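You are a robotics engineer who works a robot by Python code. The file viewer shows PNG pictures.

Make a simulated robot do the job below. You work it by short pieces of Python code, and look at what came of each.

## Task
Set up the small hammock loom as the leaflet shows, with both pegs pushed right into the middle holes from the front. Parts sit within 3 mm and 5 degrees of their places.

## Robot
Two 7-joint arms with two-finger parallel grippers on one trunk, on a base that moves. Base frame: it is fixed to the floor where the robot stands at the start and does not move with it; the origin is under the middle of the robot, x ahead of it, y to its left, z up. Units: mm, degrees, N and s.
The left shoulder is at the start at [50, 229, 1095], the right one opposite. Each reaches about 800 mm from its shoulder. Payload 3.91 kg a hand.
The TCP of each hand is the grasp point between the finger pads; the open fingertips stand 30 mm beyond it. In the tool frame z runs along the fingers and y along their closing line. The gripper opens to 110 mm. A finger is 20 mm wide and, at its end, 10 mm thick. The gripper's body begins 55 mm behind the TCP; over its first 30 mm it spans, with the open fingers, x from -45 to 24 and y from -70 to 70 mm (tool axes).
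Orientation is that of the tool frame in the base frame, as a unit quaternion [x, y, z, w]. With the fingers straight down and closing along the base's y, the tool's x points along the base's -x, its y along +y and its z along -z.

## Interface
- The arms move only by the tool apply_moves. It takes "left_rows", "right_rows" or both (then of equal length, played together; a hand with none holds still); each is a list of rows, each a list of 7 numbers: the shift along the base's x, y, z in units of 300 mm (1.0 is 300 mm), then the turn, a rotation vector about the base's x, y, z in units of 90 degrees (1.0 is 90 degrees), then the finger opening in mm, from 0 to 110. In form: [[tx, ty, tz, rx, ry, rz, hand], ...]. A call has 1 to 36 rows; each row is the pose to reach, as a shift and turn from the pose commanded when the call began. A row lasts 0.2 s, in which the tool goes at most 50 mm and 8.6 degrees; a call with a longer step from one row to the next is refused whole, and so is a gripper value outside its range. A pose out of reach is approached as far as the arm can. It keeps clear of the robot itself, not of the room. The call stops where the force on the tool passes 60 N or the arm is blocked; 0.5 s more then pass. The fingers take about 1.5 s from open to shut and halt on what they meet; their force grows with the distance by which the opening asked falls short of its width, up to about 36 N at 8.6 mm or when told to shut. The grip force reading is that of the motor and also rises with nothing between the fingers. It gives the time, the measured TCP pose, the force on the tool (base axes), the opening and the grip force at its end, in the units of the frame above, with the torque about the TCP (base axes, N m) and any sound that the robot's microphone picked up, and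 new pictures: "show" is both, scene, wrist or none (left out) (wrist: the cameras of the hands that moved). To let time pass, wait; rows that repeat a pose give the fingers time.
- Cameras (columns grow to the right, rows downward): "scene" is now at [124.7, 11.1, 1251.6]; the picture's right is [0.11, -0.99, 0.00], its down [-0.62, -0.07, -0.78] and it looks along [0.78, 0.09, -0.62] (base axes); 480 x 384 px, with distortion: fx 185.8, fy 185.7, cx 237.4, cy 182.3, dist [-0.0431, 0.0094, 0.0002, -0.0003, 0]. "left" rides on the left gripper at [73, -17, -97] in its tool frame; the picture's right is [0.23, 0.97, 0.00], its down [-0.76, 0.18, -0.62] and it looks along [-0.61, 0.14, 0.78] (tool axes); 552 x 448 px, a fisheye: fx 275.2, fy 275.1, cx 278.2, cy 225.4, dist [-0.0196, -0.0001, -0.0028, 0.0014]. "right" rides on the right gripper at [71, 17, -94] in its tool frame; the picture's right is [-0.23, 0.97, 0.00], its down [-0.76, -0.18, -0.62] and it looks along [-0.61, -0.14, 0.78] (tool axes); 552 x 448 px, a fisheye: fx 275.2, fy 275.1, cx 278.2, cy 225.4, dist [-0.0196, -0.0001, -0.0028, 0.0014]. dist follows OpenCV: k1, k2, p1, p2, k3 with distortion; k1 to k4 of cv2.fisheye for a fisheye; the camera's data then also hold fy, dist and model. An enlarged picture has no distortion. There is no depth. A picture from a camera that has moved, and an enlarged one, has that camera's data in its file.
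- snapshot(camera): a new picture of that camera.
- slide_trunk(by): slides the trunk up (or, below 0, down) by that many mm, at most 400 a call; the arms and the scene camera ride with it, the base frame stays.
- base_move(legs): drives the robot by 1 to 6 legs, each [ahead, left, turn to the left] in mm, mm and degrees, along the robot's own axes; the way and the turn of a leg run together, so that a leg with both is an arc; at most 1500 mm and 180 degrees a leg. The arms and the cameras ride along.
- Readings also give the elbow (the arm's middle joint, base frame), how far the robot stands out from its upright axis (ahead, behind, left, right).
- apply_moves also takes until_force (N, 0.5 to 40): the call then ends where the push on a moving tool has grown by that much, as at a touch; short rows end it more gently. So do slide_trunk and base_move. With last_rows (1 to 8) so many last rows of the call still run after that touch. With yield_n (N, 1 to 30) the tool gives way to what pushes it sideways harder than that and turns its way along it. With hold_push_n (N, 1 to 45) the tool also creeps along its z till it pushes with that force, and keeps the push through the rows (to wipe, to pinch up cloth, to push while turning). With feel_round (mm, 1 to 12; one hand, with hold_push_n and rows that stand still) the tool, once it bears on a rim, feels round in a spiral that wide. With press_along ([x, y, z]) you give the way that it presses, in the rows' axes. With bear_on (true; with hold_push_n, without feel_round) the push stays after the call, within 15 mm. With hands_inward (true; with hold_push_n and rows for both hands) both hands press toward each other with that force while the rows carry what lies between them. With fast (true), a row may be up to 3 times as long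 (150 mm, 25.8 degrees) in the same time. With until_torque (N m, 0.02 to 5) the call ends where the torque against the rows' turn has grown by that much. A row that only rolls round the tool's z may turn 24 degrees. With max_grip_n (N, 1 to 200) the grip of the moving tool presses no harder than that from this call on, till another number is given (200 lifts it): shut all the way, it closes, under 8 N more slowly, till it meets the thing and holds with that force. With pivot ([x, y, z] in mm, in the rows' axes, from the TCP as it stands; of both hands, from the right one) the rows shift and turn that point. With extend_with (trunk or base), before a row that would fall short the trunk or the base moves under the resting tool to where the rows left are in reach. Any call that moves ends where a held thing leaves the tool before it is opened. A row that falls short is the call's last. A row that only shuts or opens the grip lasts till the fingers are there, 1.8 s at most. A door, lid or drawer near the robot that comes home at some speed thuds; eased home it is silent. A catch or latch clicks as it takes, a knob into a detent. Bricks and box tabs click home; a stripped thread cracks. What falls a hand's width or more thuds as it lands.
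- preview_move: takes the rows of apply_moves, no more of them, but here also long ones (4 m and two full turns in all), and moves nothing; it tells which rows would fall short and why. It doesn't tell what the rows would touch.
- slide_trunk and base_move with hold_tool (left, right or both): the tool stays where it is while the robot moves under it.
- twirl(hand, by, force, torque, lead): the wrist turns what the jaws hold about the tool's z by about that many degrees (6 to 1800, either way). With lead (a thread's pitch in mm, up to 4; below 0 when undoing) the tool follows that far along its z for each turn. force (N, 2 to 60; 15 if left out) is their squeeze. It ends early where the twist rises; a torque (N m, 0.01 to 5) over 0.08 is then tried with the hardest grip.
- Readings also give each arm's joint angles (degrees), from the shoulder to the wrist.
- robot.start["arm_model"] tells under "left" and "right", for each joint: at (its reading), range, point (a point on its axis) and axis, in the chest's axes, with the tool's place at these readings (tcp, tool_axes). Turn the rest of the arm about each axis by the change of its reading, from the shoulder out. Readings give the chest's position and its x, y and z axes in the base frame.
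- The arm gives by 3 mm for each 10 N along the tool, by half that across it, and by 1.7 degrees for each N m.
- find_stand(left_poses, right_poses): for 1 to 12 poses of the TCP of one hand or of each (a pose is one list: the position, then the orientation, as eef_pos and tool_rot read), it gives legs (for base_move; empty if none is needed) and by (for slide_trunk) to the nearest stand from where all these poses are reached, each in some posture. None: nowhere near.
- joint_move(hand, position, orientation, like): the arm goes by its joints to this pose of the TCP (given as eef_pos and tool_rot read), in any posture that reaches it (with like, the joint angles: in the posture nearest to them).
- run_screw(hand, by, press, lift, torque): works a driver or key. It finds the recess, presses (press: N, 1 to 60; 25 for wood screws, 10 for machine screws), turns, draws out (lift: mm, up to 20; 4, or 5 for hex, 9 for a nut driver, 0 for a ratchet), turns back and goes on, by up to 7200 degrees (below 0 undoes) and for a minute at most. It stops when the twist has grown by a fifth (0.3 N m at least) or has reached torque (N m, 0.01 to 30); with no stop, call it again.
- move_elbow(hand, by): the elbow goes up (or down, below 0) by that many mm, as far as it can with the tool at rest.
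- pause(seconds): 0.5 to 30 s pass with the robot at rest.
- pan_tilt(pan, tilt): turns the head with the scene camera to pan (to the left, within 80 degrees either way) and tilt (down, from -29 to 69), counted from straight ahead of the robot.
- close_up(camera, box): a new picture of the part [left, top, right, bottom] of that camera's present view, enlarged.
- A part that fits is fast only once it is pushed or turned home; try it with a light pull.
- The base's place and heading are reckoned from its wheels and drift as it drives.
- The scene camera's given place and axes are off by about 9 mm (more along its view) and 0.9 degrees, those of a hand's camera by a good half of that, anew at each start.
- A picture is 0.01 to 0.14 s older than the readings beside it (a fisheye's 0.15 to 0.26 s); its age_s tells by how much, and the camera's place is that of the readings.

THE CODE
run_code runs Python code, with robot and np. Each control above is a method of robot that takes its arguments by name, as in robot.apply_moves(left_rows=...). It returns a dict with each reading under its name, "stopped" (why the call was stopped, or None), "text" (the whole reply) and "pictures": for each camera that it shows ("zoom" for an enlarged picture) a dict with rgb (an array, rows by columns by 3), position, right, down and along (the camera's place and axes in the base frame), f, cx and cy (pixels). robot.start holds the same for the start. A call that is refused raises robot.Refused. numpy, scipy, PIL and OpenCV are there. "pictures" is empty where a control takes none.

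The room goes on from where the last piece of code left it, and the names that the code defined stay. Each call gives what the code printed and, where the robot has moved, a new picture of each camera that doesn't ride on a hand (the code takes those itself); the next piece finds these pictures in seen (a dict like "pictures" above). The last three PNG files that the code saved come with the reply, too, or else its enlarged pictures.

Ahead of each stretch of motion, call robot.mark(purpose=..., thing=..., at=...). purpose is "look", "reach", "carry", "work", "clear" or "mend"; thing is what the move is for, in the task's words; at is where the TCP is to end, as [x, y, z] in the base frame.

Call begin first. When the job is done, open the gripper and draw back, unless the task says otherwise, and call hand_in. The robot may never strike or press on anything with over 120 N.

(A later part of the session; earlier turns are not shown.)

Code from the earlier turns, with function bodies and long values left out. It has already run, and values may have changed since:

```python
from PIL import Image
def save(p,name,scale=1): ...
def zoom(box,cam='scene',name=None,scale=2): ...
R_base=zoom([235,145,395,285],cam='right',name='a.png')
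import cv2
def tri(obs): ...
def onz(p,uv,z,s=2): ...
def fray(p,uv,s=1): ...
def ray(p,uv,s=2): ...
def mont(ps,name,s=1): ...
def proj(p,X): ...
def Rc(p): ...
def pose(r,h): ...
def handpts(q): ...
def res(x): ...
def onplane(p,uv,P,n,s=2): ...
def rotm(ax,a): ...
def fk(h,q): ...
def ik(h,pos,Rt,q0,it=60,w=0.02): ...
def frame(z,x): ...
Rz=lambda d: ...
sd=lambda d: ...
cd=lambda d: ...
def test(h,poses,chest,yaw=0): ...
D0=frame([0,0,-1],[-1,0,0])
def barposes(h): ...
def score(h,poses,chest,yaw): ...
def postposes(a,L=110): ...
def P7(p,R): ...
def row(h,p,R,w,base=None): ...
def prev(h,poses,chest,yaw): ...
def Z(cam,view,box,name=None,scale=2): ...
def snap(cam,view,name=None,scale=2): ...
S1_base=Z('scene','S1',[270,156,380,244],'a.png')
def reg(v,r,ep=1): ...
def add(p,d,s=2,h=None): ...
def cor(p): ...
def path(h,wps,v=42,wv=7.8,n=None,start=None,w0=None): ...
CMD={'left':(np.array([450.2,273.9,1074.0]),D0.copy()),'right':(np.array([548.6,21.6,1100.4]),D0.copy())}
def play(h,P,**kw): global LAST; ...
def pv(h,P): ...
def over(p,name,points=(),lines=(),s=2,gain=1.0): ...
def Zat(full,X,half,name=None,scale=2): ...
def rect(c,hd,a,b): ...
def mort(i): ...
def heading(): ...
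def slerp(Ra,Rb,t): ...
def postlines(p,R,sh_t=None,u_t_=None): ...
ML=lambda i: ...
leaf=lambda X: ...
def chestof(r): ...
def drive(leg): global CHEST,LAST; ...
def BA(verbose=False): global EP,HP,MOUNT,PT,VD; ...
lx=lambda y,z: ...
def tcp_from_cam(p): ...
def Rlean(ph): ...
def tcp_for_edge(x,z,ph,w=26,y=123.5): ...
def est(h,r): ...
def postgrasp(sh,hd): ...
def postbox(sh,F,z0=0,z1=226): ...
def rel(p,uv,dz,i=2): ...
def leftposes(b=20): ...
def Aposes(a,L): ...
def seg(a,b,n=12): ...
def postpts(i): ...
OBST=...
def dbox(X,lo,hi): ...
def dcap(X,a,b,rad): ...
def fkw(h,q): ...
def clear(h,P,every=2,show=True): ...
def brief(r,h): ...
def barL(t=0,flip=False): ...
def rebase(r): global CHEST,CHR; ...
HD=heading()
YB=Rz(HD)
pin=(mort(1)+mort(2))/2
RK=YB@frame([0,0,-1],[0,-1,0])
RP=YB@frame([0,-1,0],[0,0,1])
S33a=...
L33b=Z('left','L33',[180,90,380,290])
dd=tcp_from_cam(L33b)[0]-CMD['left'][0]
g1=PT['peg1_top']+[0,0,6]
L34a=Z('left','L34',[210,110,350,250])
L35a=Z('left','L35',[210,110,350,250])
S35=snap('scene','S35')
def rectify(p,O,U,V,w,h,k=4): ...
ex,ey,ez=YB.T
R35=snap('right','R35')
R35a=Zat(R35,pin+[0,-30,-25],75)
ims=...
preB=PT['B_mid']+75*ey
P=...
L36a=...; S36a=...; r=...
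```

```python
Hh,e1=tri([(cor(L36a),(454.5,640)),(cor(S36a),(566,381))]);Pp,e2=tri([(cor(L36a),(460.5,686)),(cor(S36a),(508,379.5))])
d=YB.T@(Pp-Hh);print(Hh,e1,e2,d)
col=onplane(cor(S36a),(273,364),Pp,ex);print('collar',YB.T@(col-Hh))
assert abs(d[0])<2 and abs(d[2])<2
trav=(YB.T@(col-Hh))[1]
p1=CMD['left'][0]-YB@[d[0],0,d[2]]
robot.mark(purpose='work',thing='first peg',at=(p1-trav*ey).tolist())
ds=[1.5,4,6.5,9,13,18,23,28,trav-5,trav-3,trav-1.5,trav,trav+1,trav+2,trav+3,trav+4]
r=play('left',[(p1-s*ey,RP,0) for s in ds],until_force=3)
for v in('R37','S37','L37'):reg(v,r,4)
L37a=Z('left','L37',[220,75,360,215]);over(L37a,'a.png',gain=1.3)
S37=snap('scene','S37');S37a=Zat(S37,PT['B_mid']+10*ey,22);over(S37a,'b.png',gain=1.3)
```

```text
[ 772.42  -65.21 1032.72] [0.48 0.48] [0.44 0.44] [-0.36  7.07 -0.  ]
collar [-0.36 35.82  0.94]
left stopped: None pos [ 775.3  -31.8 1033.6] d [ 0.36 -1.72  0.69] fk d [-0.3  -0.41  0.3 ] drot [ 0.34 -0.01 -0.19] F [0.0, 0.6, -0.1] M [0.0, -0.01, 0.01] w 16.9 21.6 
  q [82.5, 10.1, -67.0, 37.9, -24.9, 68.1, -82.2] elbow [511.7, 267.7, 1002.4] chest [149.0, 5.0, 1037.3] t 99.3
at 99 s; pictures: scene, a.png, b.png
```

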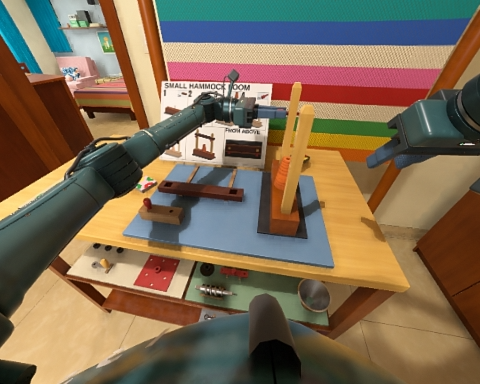

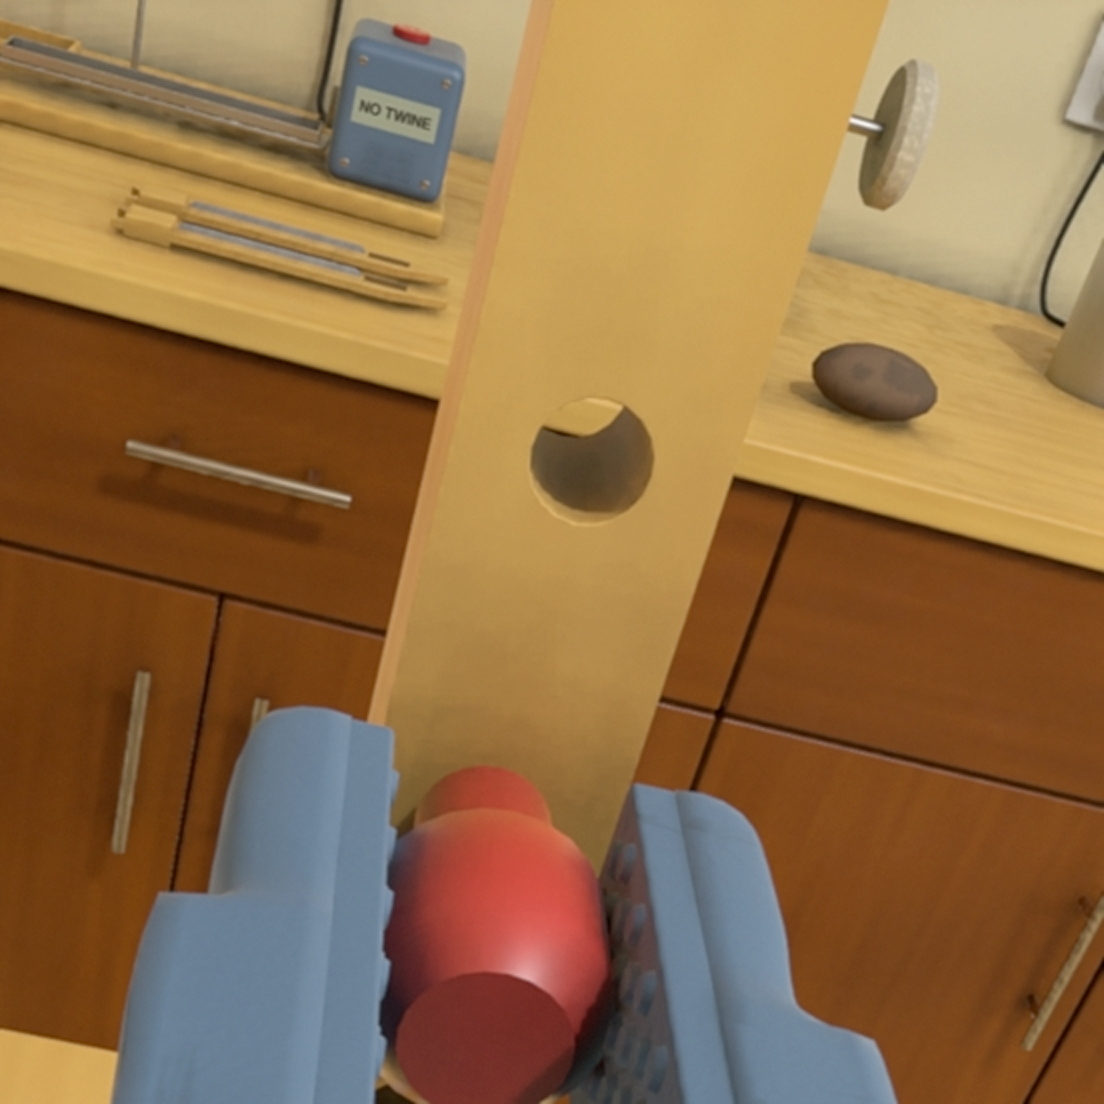

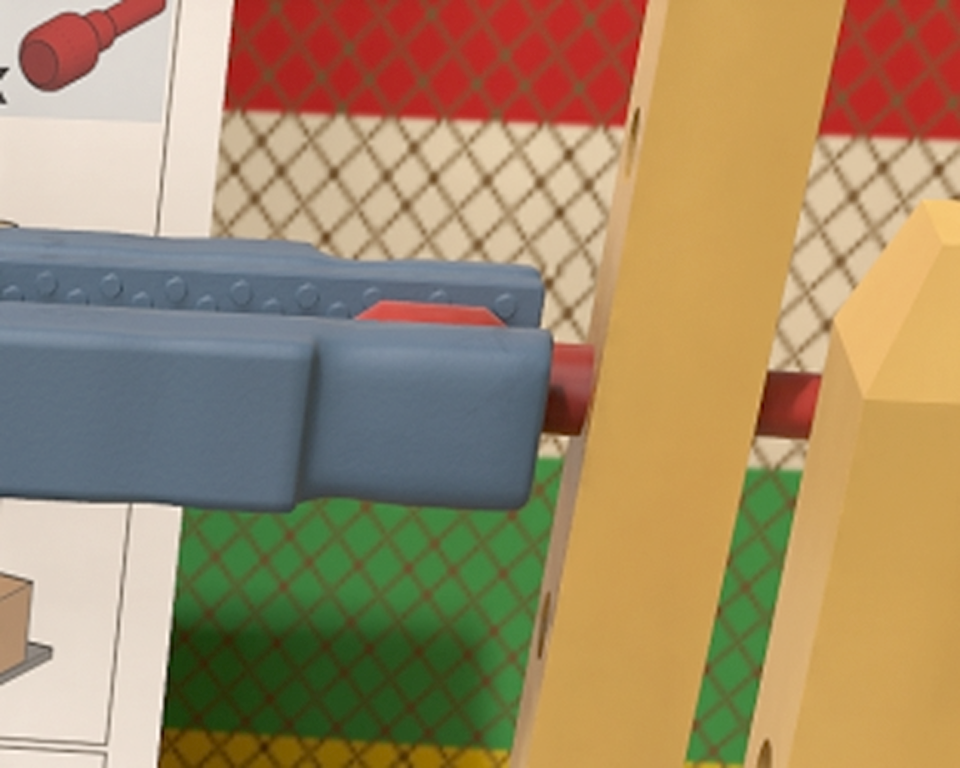

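```python
pc=CMD['left'][0].copy();g2=PT['peg2_top']+[0,0,6]
P=path('left',[(pc+45*ey,RP,34),(np.array([660,170,990]),slerp(RP,RK,.6),34),(g2+[4,-8,45],slerp(RP,RK,.98),34),(g2+[0,0,8],RK,34)],w0=34,v=36)+[(g2+[0,0,2],RK,34),(g2,RK,34)]
clear('left',P,show=False)
if pv('left',P):
    robot.mark(purpose='clear',thing='first peg',at=(pc+45*ey).tolist())
    r=play('left',[(pc,RP,34)])
    robot.mark(purpose='reach',thing='second peg',at=g2.tolist())
    r=play('left',P)
    for v in('R38','S38','L38'):reg(v,r,4)
    L38a=Z('left','L38',[210,110,350,250]);mont([L34a,L38a],'a.png')
    S38=snap('scene','S38');S38a=Zat(S38,PT['B_mid']+10*ey,22);over(S38a,'b.png',[PT[k] for k in('B_mid','B_top','B_low')],gain=1.3)
```

```text
worst {'postB': (0, 'fing', 23), 'pin': (0, 'fing', 124), 'cone': (0, 'fing', 96), 'pegs': (14, 'fing', 14), 'base': (0, 'fing', 151), 'postA': (0, 'fing', 162)}
18 rows: every row is in reach
left stopped: None pos [ 775.2  -31.8 1033.7] d [ 0.26 -1.72  0.79] fk d [-0.23 -0.16  0.85] drot [ 0.12  0.11 -0.19] F [-0.9, -0.7, -0.8] M [-0.03, 0.0, -0.01] w 33.8 0.0 
  q [82.4, 10.1, -66.8, 37.9, -24.8, 68.1, -82.4] elbow [508.6, 269.6, 1002.7] chest [149.0, 5.0, 1037.3] t 99.9
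left stopped: None pos [571.4 273.8 879.8] d [-0.8  -2.52 -0.25] fk d [ 0.12 -1.28  0.17] drot [0.08 0.08 0.05] F [0.4, 0.2, 0.5] M [0.01, 0.02, 0.02] w 33.8 0.1 
  q [108.1, 60.0, -105.9, 111.5, -81.6, 86.7, -42.8] elbow [365.1, 491.6, 1080.9] chest [149.0, 5.0, 1037.4] t 103.9
at 104 s; pictures: scene, a.png, b.png
```

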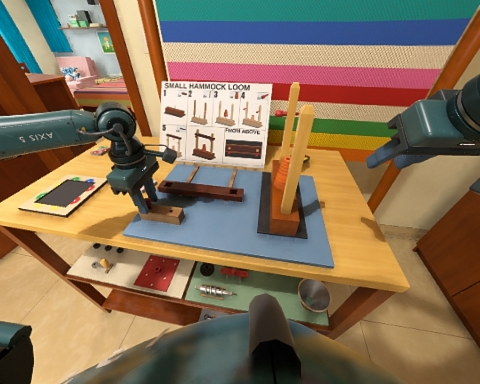

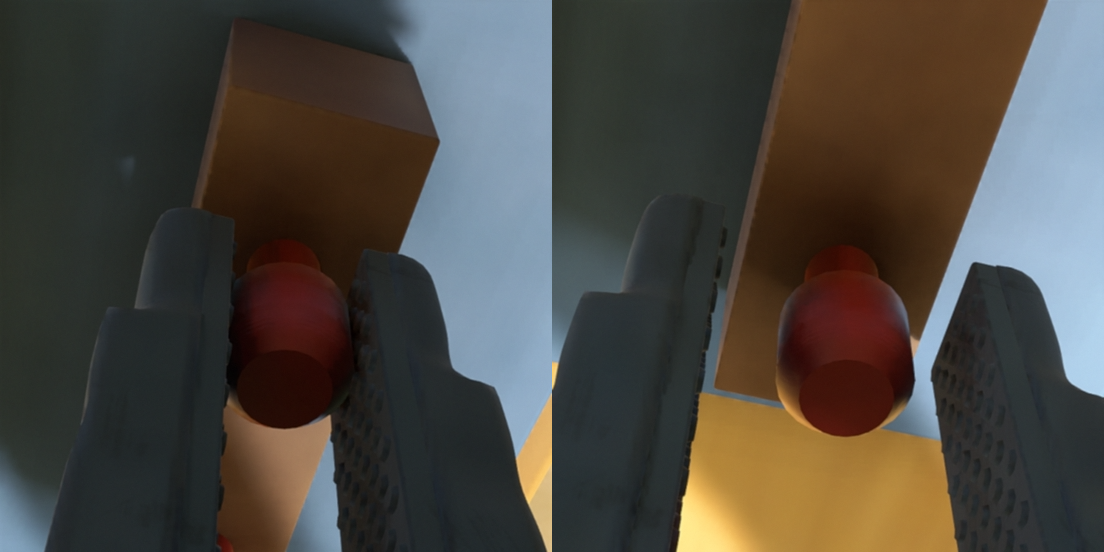

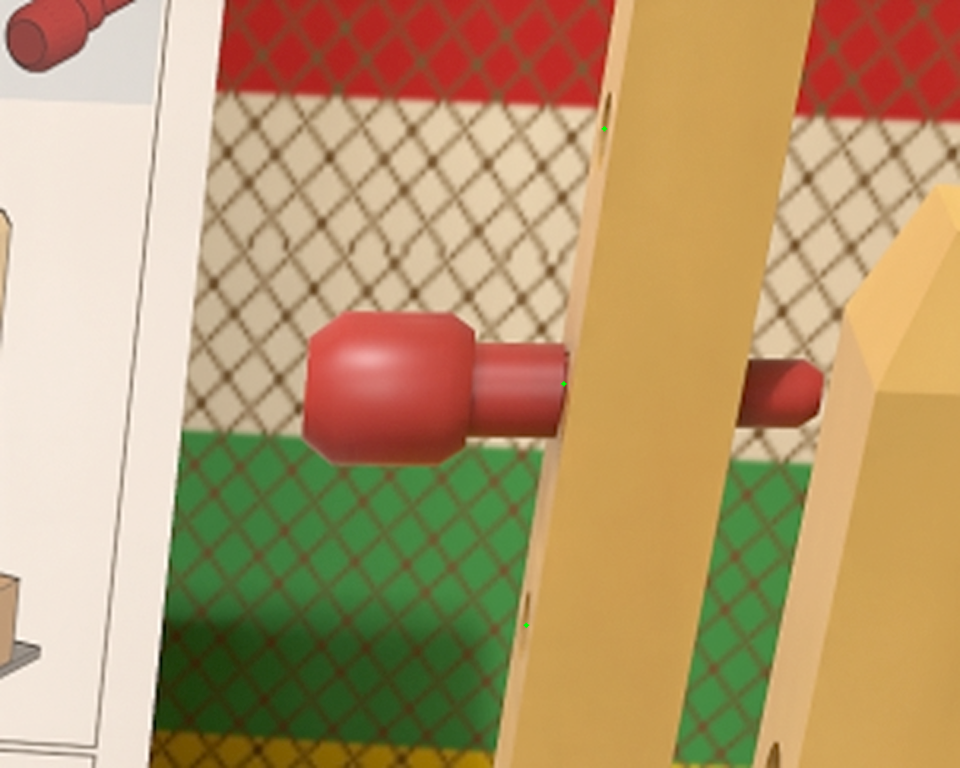

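```python
g2=g2+[-1.1,0.9,0]
r=play('left',[(g2,RK,30),(g2,RK,0)],max_grip_n=20)
preA=PT['A_mid']+75.5*ey+0.4*ex
if 16<r['left_width']<20:
    robot.mark(purpose='carry',thing='second peg',at=(PT['A_mid']+38*ey).tolist())
    r=play('left',path('left',[(g2+[0,0,38],RK,0)],v=10),until_force=8)
    P=path('left',[(np.array([574,245,965]),slerp(RK,RP,.15),0),(preA+45*ey,slerp(RK,RP,.97),0),(preA+3*ey,RP,0)],v=28,wv=7)+[(preA,RP,0)]
    OBST.pop('pegs');OBST['rack']=np.array([PT[k] for k in PT if k[:3] in('blk','bar')])
    clear('left',P,4)
    if not r['stopped'] and pv('left',P+[(preA-40*ey,RP,0)]):
        r=play('left',P)
    for v in('R39','S39','L39'):reg(v,r,4)
    L39a=Z('left','L39',[240,95,340,195]);over(L39a,'a.png',gain=1.3)
    S39=snap('scene','S39');S39a=Zat(S39,PT['A_mid']+15*ey,28);over(S39a,'b.png',gain=1.3)
```

```text
left stopped: None pos [571.1 275.6 880.5] d [ 0.   -1.62  0.45] fk d [ 0.21 -0.78 -0.06] drot [0.08 0.08 0.05] F [0.9, 0.8, -0.1] M [0.01, -0.02, -0.01] w 16.6 17.6 
  q [108.1, 60.3, -105.9, 111.7, -81.7, 86.8, -43.0] elbow [365.7, 495.6, 1085.9] chest [149.0, 5.0, 1037.4] t 105.2
left stopped: None pos [571.9 275.3 917.5] d [ 0.8  -1.92 -0.55] fk d [-0.02 -1.62 -0.37] drot [-0.08  0.08  0.05] F [0.5, 0.3, 0.7] M [0.03, 0.0, 0.0] w 16.6 17.7 
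  q [111.3, 59.9, -102.9, 110.6, -78.1, 91.6, -43.2] elbow [364.8, 493.6, 1095.6] chest [149.0, 5.1, 1037.4] t 107.2
0 [572. 270. 930.] e 0.0 mg 23 [ 111   60 -101  110  -75   92  -44] {}
4 [575. 212. 987.] e 0.0 mg 32 [108  62 -91 105 -56  82 -48] {}
8 [ 577.  163. 1014.] e 0.0 mg 39 [ 96  64 -83 105 -39  66 -56] {}
12 [ 578.   89. 1032.] e 0.0 mg 36 [ 79  58 -74 108 -20  47 -72] {}
16 [ 576.   21. 1032.] e 0.0 mg 35 [ 75  48 -72 109 -20  36 -74] {}
worst {'postB': (16, 'fing', 181), 'pin': (16, 'fing', 140), 'cone': (16, 'fing', 113), 'base': (16, 'fing', 153), 'postA': (16, 'fing', 44), 'rack': (0, 'fing', 60)}
18 rows: every row is in reach
left stopped: None pos [ 578.6   19.3 1031.8] d [ 2.55 -1.76 -0.6 ] fk d [ 0.58 -1.08  0.69] drot [-0.17  0.06  0.09] F [-0.3, -0.3, -0.6] M [0.0, -0.03, 0.0] w 16.6 18.2 
  q [80.2, 49.2, -78.6, 108.9, -12.9, 34.2, -80.0] elbow [416.0, 455.6, 1002.0] chest [149.0, 5.1, 1037.1] t 110.9
at 111 s; pictures: scene, a.png, b.png
```

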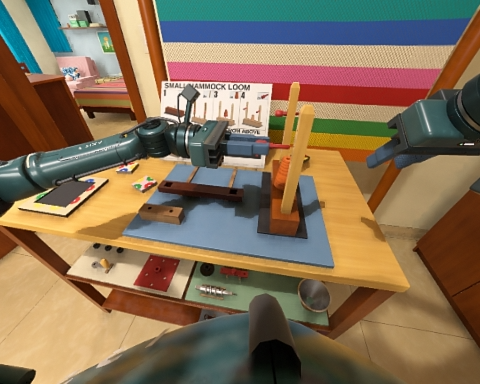

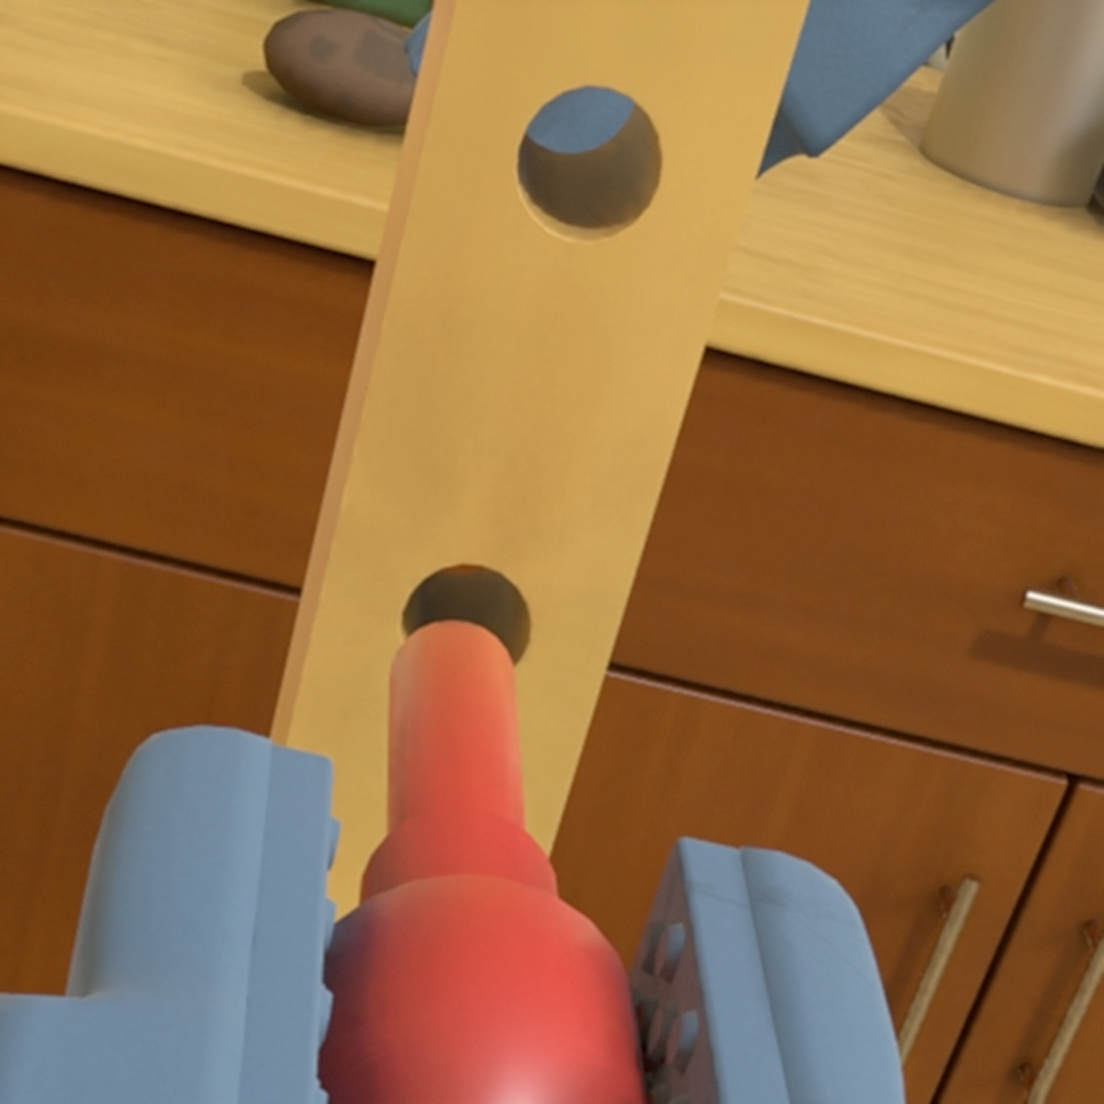

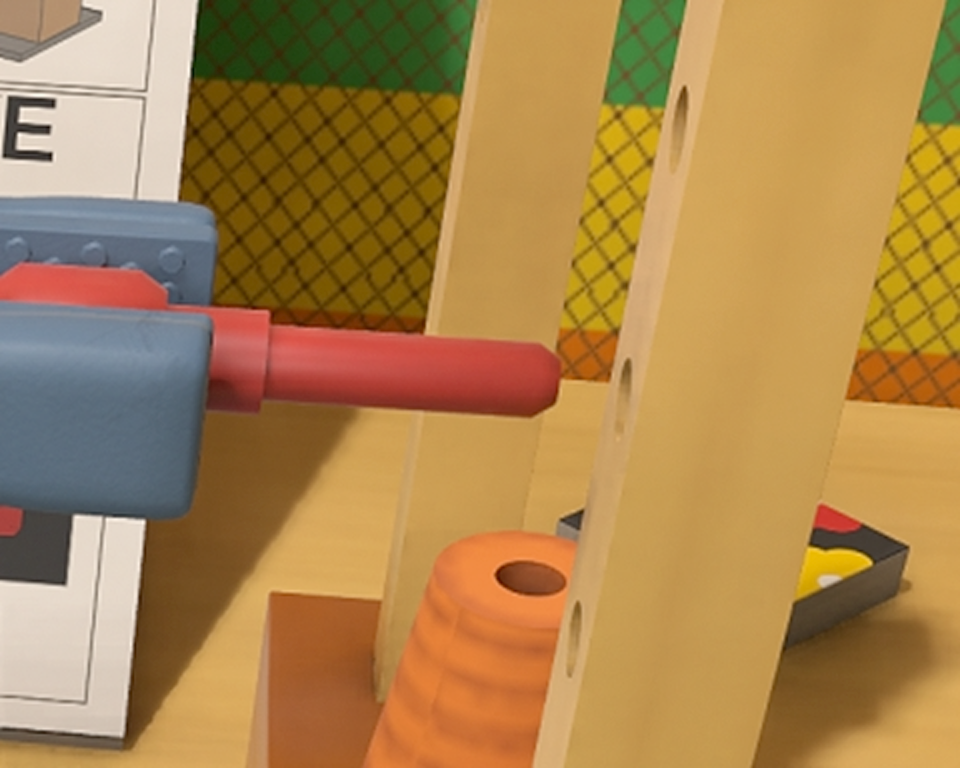

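```python
Hh,e1=tri([(cor(L39a),(466,623.5)),(cor(S39a),(624,398))]);Pp,e2=tri([(cor(L39a),(451.5,676)),(cor(S39a),(536,379.5))])
d=YB.T@(Pp-Hh);print(Hh,e1,e2,d)
col=onplane(cor(S39a),(264,361),Pp,ex);print('collar',YB.T@(col-Hh))
assert abs(d[0])<2 and abs(d[2])<2
trav=(YB.T@(col-Hh))[1]
p1=CMD['left'][0]-YB@[d[0],0,d[2]]
robot.mark(purpose='work',thing='second peg',at=(p1-trav*ey).tolist())
ds=[1.5,4,6.5,9,13,18,23,28,trav-5,trav-3,trav-1.5,trav,trav+1,trav+2,trav+3,trav+3.5]
r=play('left',[(p1-s*ey,RP,0) for s in ds],until_force=3)
for v in('R40','S40','L40'):reg(v,r,4)
L40a=Z('left','L40',[220,75,360,215]);over(L40a,'a.png',gain=1.3,s=1)
S40=snap('scene','S40');S40a=Zat(S40,PT['A_mid'],28);over(S40a,'b.png',gain=1.3)
```

```text
[ 572.73  -54.97 1032.46] [0.56 0.56] [0.22 0.22] [1.21 9.41 0.5 ]
collar [ 1.21 38.47  0.21]
left stopped: None pos [ 572.7  -22.4 1031.7] d [ 0.15 -1.62 -0.2 ] fk d [-0.22 -0.22  0.26] drot [-0.23  0.01  0.15] F [0.0, 0.3, -0.3] M [-0.02, 0.0, 0.03] w 16.6 17.6 
  q [81.2, 43.1, -80.1, 108.7, -15.1, 28.4, -78.3] elbow [437.9, 432.5, 1003.3] chest [149.0, 5.1, 1037.1] t 114.2
at 114 s; pictures: scene, a.png, b.png
```

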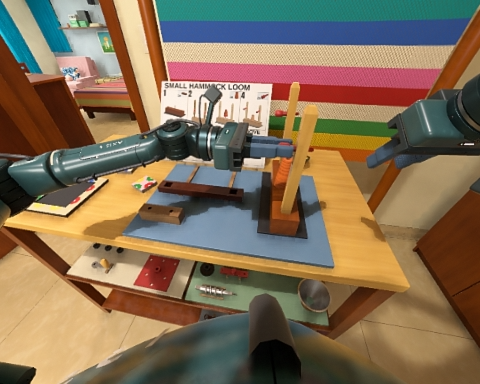

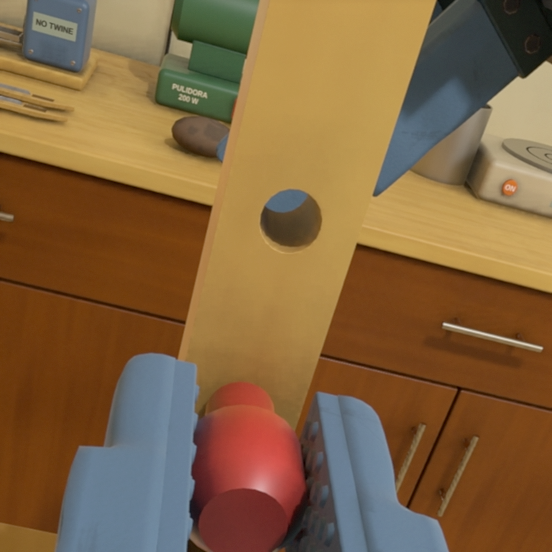

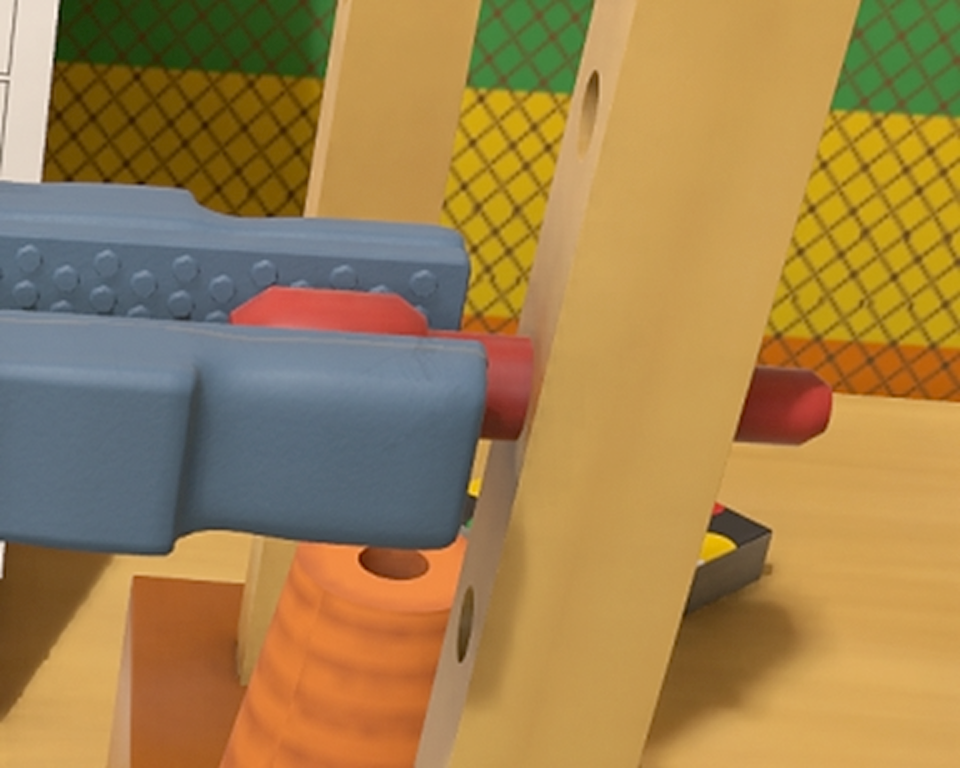

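```python
pc=CMD['left'][0].copy()
hl=np.mean([PT[k] for k in PT if k[:3]=='bl_'],0);hr=np.mean([PT[k] for k in PT if k[:3]=='br_'],0);bc=(hl+hr)/2;hdb=-np.degrees(np.arctan2(hl[0]-hr[0],hl[1]-hr[1]));print(hl,hr,np.linalg.norm(hl-hr),hdb)
RB=Rz(hdb)@frame([0,0,-1],[0,-1,0]);gb=bc+[0,0.8,5]
P=path('left',[(pc+48*ey,RP,36),(np.array([635,120,965]),slerp(RP,RB,.65),56),(gb+[-3,-4,45],slerp(RP,RB,.99),58),(gb+[0,0,8],RB,58)],w0=34,v=36)+[(gb+[0,0,2],RB,58),(gb,RB,58)]
clear('left',P,show=False)
if pv('left',P):
    robot.mark(purpose='clear',thing='second peg',at=(pc+45*ey).tolist())
    r=play('left',[(pc,RP,34)])
    robot.mark(purpose='reach',thing='top bar',at=gb.tolist())
    r=play('left',P)
    reg('L41',r,4);L41a=Z('left','L41',[130,0,420,290])
    if not r['stopped'] and np.linalg.norm(r['left_wrist_force'])<3:
        r=play('left',[(gb,RB,0)],max_grip_n=22)
        reg('L42',r,4);L42a=Z('left','L42',[130,0,420,290])
        robot.mark(purpose='carry',thing='top bar',at=[672,-69,1063])
        r=play('left',path('left',[(gb+[0,0,16],RB,0)],v=8))
        for v in('R43','S43','L43'):reg(v,r,4)
        L43a=Z('left','L43',[130,0,420,290]);mont([L41a,L42a,L43a],'a.png')
        S43=snap('scene','S43');S43a=Zat(S43,PT['B_mid']+[0,-8,-15],42);over(S43a,'b.png',gain=1.3)
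```

```text
[677.43 269.07 839.7 ] [663.72  69.1  839.46] 200.44087932476174 -3.9201463341601746
worst {'postB': (13, 'cam', 138), 'pin': (0, 'fing', 123), 'cone': (0, 'fing', 94), 'base': (17, 'cam', 115), 'postA': (0, 'fing', 20), 'rack': (14, 'fing', 46)}
18 rows: every row is in reach
left stopped: None pos [ 572.7  -22.3 1031.7] d [ 0.15 -1.52 -0.2 ] fk d [-0.22 -0.22  0.26] drot [-0.23  0.01  0.15] F [0.3, -0.1, 0.3] M [0.02, 0.02, 0.01] w 33.7 0.0 
  q [81.2, 43.1, -80.1, 108.7, -15.1, 28.4, -78.3] elbow [437.9, 432.5, 1003.3] chest [149.0, 5.1, 1037.1] t 115.2
left stopped: None pos [671.7 168.5 845.3] d [ 1.13 -1.38  0.72] fk d [ 0.79 -1.15  1.13] drot [-0.24  0.09  0.19] F [-0.2, -0.4, 0.1] M [0.01, -0.02, -0.01] w 56.2 0.1 
  q [109.7, 29.6, -120.3, 85.2, -70.1, 72.0, -45.7] elbow [467.8, 369.3, 1124.4] chest [149.0, 5.0, 1037.2] t 119.2
left stopped: None pos [671.7 168.8 845.2] d [ 1.13 -1.08  0.62] fk d [0.65 0.02 0.25] drot [0.25 0.07 0.11] F [-0.6, 0.4, -0.4] M [-0.03, 0.01, -0.01] w 35.5 20.3 
  q [109.7, 29.4, -120.5, 85.1, -70.3, 72.3, -45.5] elbow [468.8, 369.1, 1118.9] chest [149.0, 5.0, 1037.2] t 120.4
left stopped: None pos [670.7 169.6 860.1] d [ 0.13 -0.28 -0.48] fk d [ 0.34 -0.76  0.33] drot [0.25 0.23 0.11] F [-0.1, 0.5, -1.8] M [0.02, -0.02, -0.01] w 35.1 20.5 
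  q [111.1, 29.6, -119.6, 85.1, -69.4, 74.1, -45.7] elbow [465.0, 370.7, 1127.7] chest [149.1, 5.1, 1037.2] t 121.6
at 122 s; pictures: scene, a.png, b.png
```

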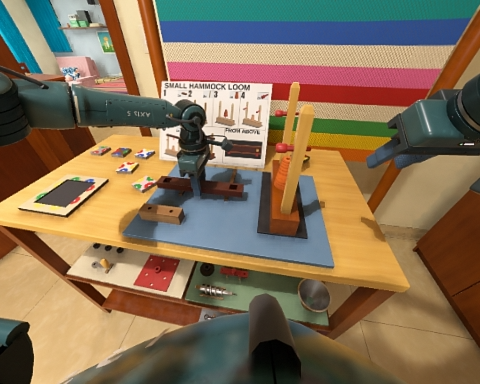

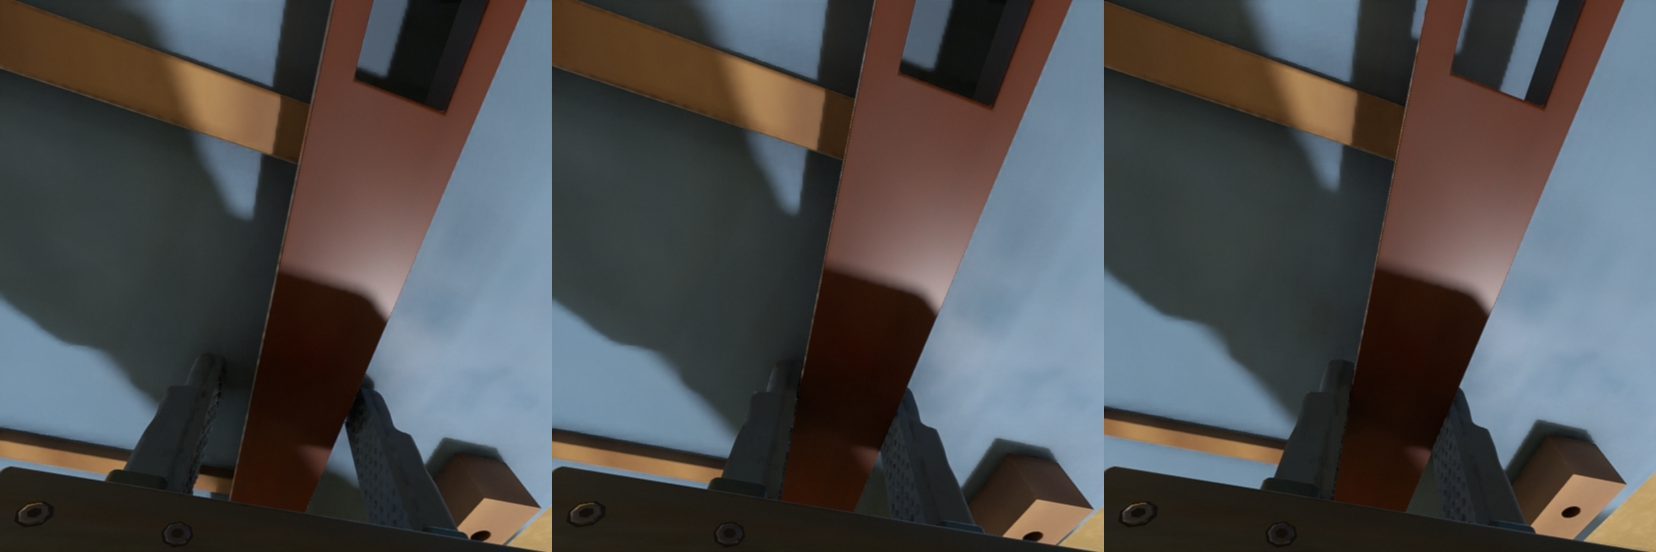

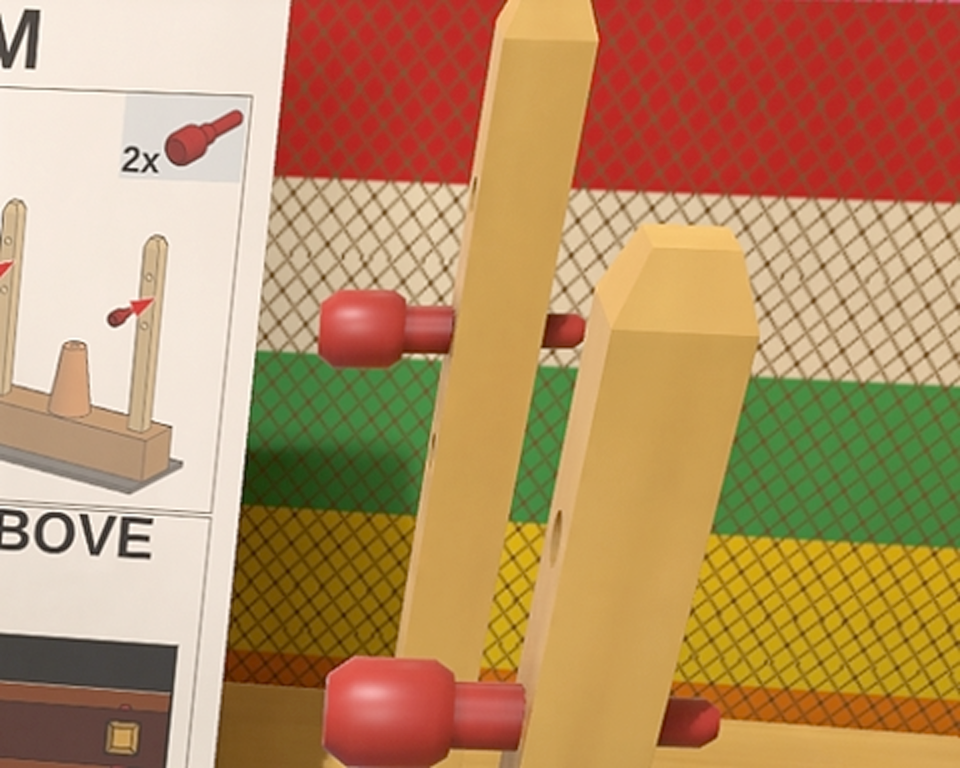

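```python
print('post top',[onplane(cor(S43a),uv,mort(1)-6*ex,ex) for uv in((645,249),(738,252))])
r=robot.slide_trunk(by=140);LAST=r;print(r['stopped'],r['chest position'],r['chest axes'])
CHEST=np.array([148.9,5.6,1037.0]);CMD['left']=(CMD['left'][0]+[0.5,-0.7,0.3],RB);rebase(r)
RD=YB@D0;hovb=np.array([pin[0]+0.6,pin[1]-0.3,1143.])
pc=CMD['left'][0]
P=path('left',[(np.array([668,135,1095]),slerp(RB,RD,.55),0),(hovb+YB@[0,75,14],slerp(RB,RD,.98),0),(hovb+YB@[0,12,12],RD,0),(hovb+[0,0,2],RD,0)],v=26,wv=6.5)+[(hovb,RD,0)]
clear('left',P,4)
print('bar clearance',[int(min(dbox((OBST[k]-p)@R,[-129,-18,5],[129,18,25]) for k in('postA','postB'))) for p,R,w in P],'leaflet',min(leaf(p+R@[s*129,0,25]) for p,R,w in P for s in(1,-1)))
if not r['stopped'] and pv('left',P+[(hovb-[0,0,85],RD,0)]):
    r=play('left',P)
    for v in('R44','S44','L44'):reg(v,r,4)
    L44=snap('left','L44');S44=snap('scene','S44');R44=snap('right','R44')
    tA=mort(1)+[0,0,240.5];tB=mort(2)+[0,0,240]
    BL=[rect(t+[0,0,26],HD,11,11) for t in(tA,tB)]+[rect(t,HD,6,6) for t in(tA,tB)]
    L44a=Zat(L44,tA+[0,0,10],70);over(L44a,'a.png',[],BL[::2],gain=1.4)
    S44a=Zat(S44,(tA+tB)/2+[-30,0,5],45);over(S44a,'b.png',[],BL,gain=1.4)
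    R44a=Zat(R44,(tA+tB)/2+[-50,0,5],85);over(R44a,'c.png',[],BL,gain=1.4)
```

```text
post top [array([ 565.91,  -56.9 , 1107.14]), array([ 565.23,  -69.33, 1107.27])]
None [149.6, 5.6, 1175.4] [[1.0, -0.0049, -0.0002], [0.0049, 1.0, 0.0], [0.0002, 0.0, 1.0]]
left stopped: None pos [ 671.4  167.9 1000.1] d [-0.19 -0.62  0.41] fk d [-0.26  0.79 -0.71] drot [0.25 0.23 0.12] F [-0.2, -0.5, -1.3] M [0.01, -0.01, -0.01] w 35.1 20.4 
  q [111.3, 29.6, -120.0, 85.2, -69.2, 73.9, -45.8] elbow [460.6, 368.5, 1269.8] chest [149.6, 5.6, 1175.4] t 123.8
right stopped: None pos [ 538.4 -210.8 1184.2] d [-0.53 -0.37  0.1 ] fk d [-0.11 -0.22 -1.19] drot [ 0.22  0.08 -0.1 ] F [0.1, 0.0, -0.5] M [0.01, -0.03, 0.0] w 39.6 0.1 
  q [127.3, 63.8, -92.4, 133.0, -89.2, 85.7, -114.9] elbow [318.6, -493.4, 1269.4] chest [149.6, 5.6, 1175.4] t 123.8
0 [ 671.  168. 1006.] e 0.0 mg 30 [ 110   31 -117   85  -71   76  -48] {}
4 [ 668.  156. 1057.] e 0.0 mg 29 [ 109   31 -106   84  -73   86  -72] {}
8 [ 668.  129. 1103.] e 0.0 mg 22 [ 111   27 -101   80  -71   92  -95] {}
12 [ 674.   60. 1145.] e 0.0 mg 18 [ 113   14  -98   68  -68   97 -119] {}
16 [ 674.  -38. 1156.] e 0.0 mg 16 [ 113   -4  -97   49  -67   99 -129] {}
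19 [ 672.  -70. 1143.] e 0.0 mg 12 [ 111  -10  -97   43  -68   98 -129] {}
worst {'postB': (19, 'fing', 78), 'pin': (19, 'fing', 188), 'cone': (19, 'fing', 161), 'base': (0, 'fing', 222), 'postA': (17, 'fing', 80), 'rack': (0, 'fing', 154)}
bar clearance [111, 107, 106, 102, 97, 94, 94, 96, 98, 96, 93, 88, 80, 69, 53, 33, 19, 15, 7, 5] leaflet 189.66767188924067
21 rows: every row is in reach
left stopped: None pos [ 672.   -68.4 1144.6] d [-0.05  1.13  1.6 ] fk d [-1.07  0.48 -0.65] drot [-0.23  0.01  0.04] F [0.6, -0.6, -1.6] M [0.02, -0.03, 0.02] w 35.1 20.0 
  q [112.7, -10.0, -100.1, 43.7, -64.3, 96.6, -129.6] elbow [478.6, 160.0, 1288.8] chest [149.5, 5.5, 1175.8] t 128.2
at 128 s; pictures: scene, a.png, b.png, c.png
```

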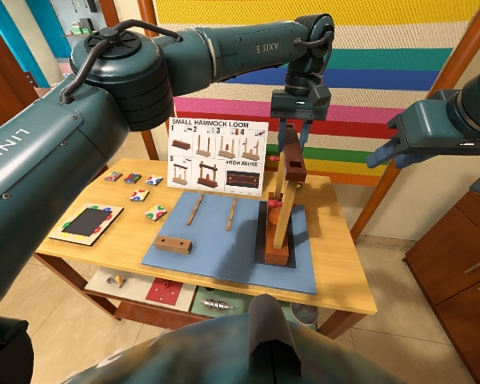

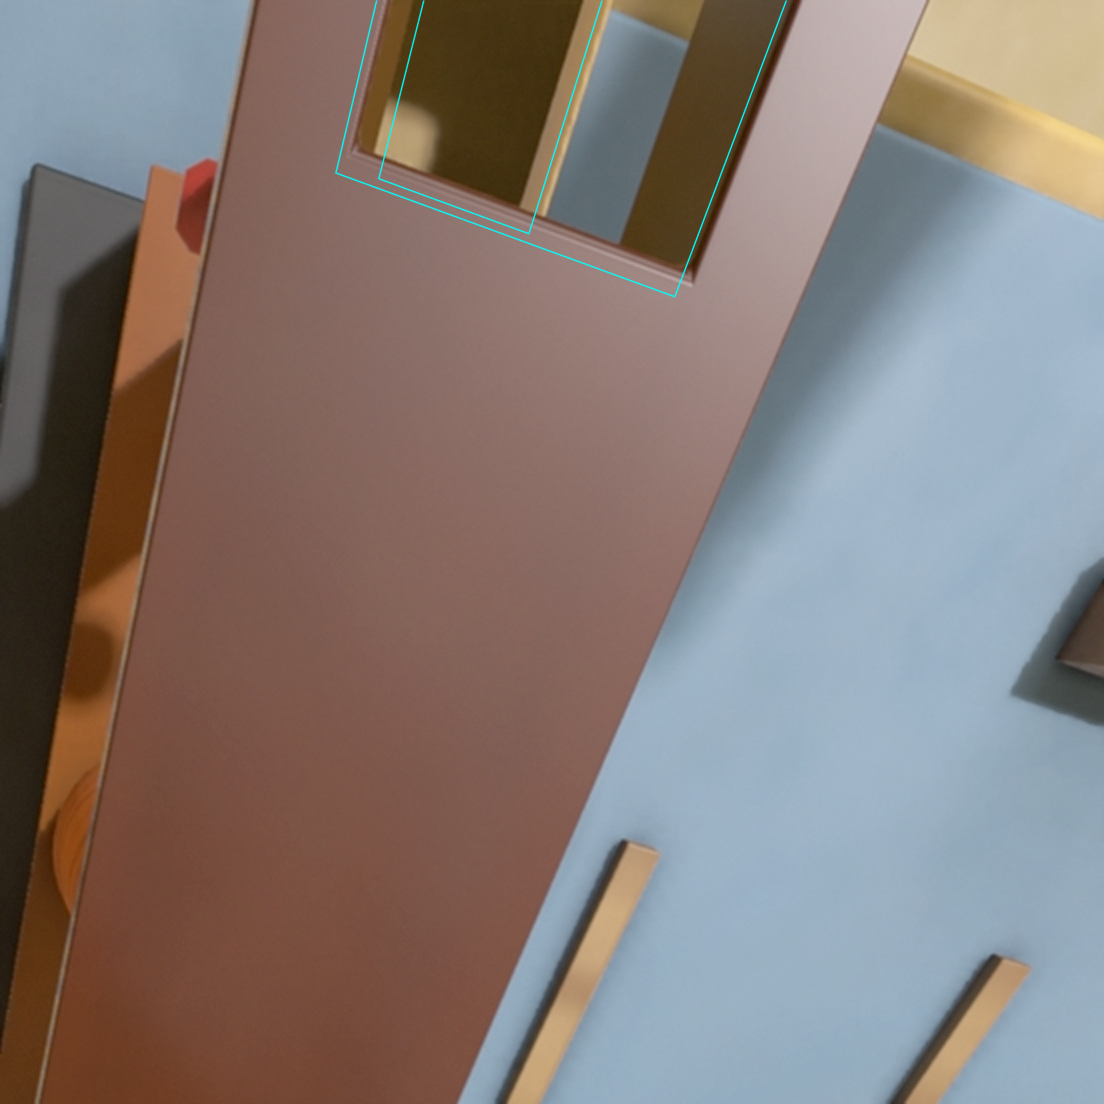

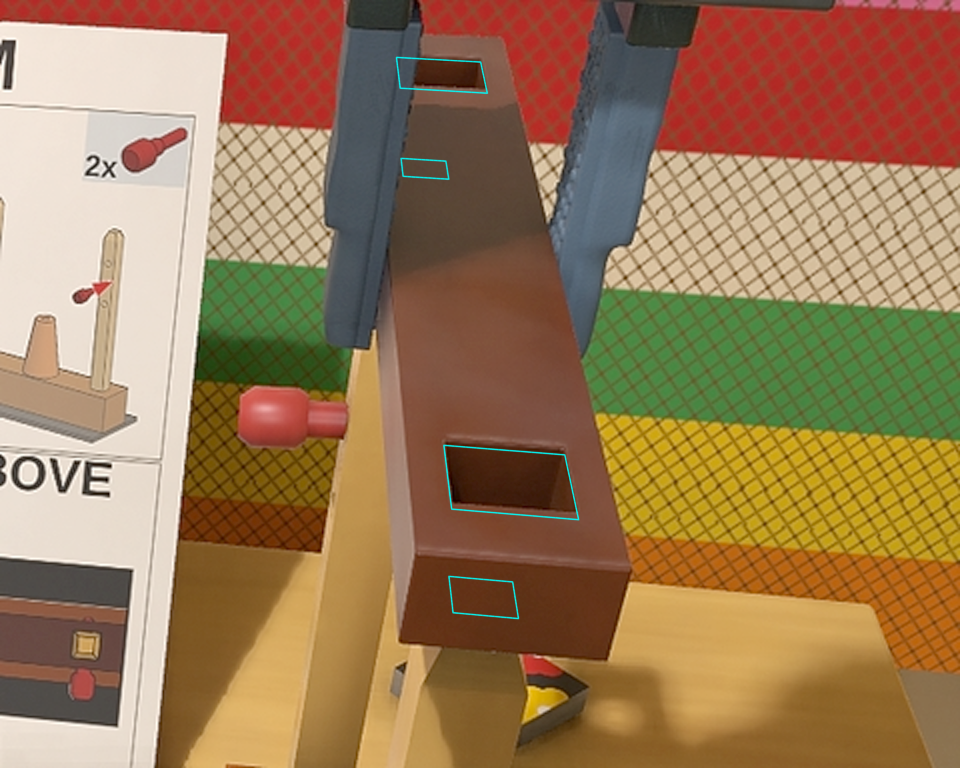

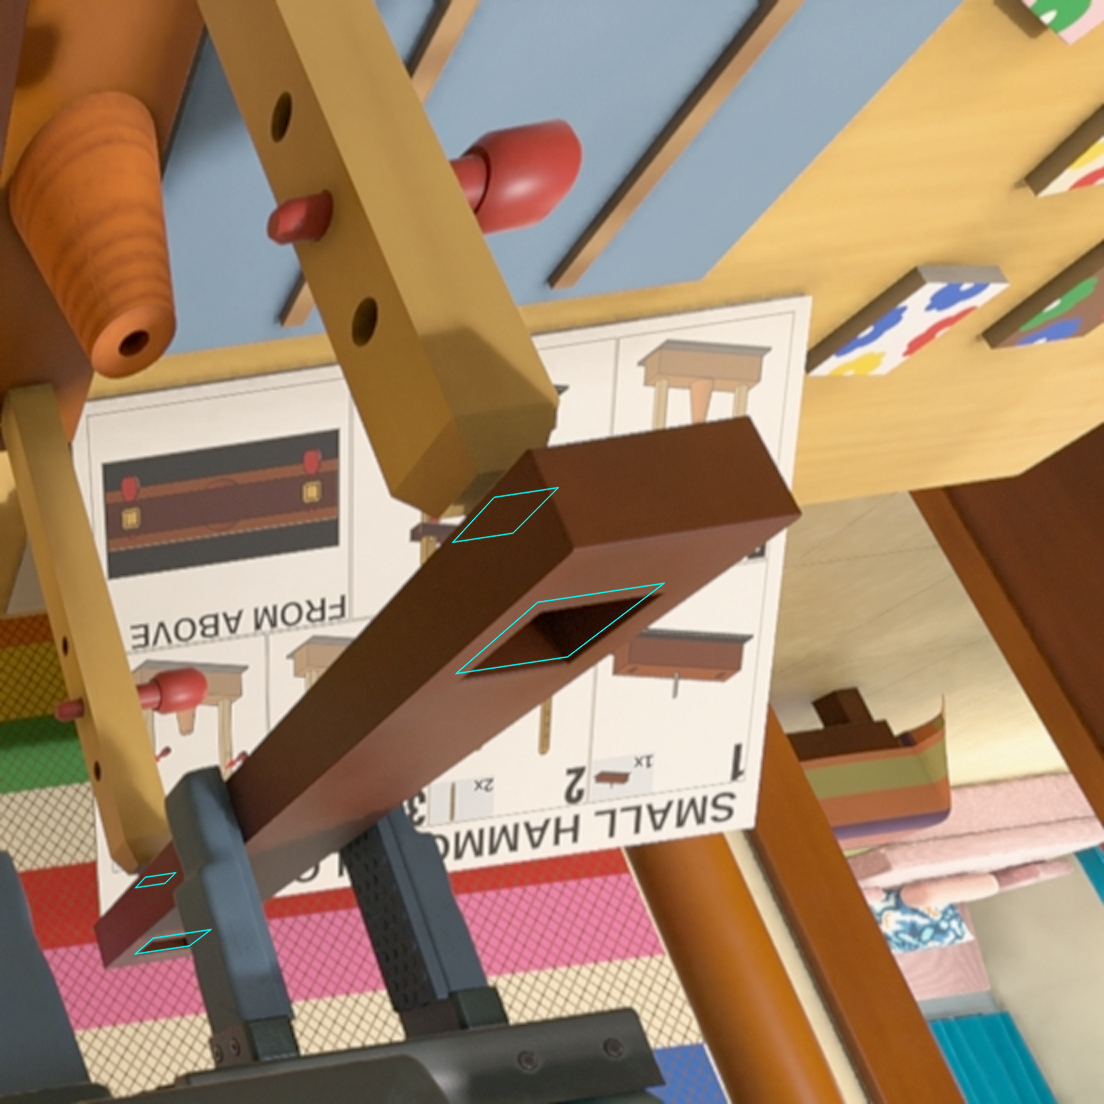

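```python
p1=CMD['left'][0]+YB@[0.8,0,0]
ds=[3,7,11,15,19,23,28,33,38,43,48,53,58,63,68,72,75,77,78.5,80,81,82,83]
r=play('left',[(p1-[0,0,s],RD,0) for s in ds],until_force=3.5)
for v in('R45','S45','L45'):reg(v,r,4)
S45=snap('scene','S45');R45=snap('right','R45')
S45a=Zat(S45,pin+[-25,8,175],45);over(S45a,'b.png',gain=1.4)
R45a=Zat(R45,pin+[-40,0,175],75);over(R45a,'c.png',gain=1.4)
```

```text
left stopped: None pos [ 672.5  -69.1 1061.9] d [-0.35  0.48  1.9 ] fk d [-0.09  0.92  0.22] drot [-0.12 -0.11  0.15] F [0.1, 0.2, 1.1] M [0.05, -0.11, -0.03] w 35.1 20.1 
  q [105.7, -7.1, -103.2, 52.3, -68.4, 87.7, -125.5] elbow [494.4, 174.6, 1254.6] chest [149.3, 5.6, 1175.8] t 133.1
at 133 s; pictures: scene, b.png, c.png
```

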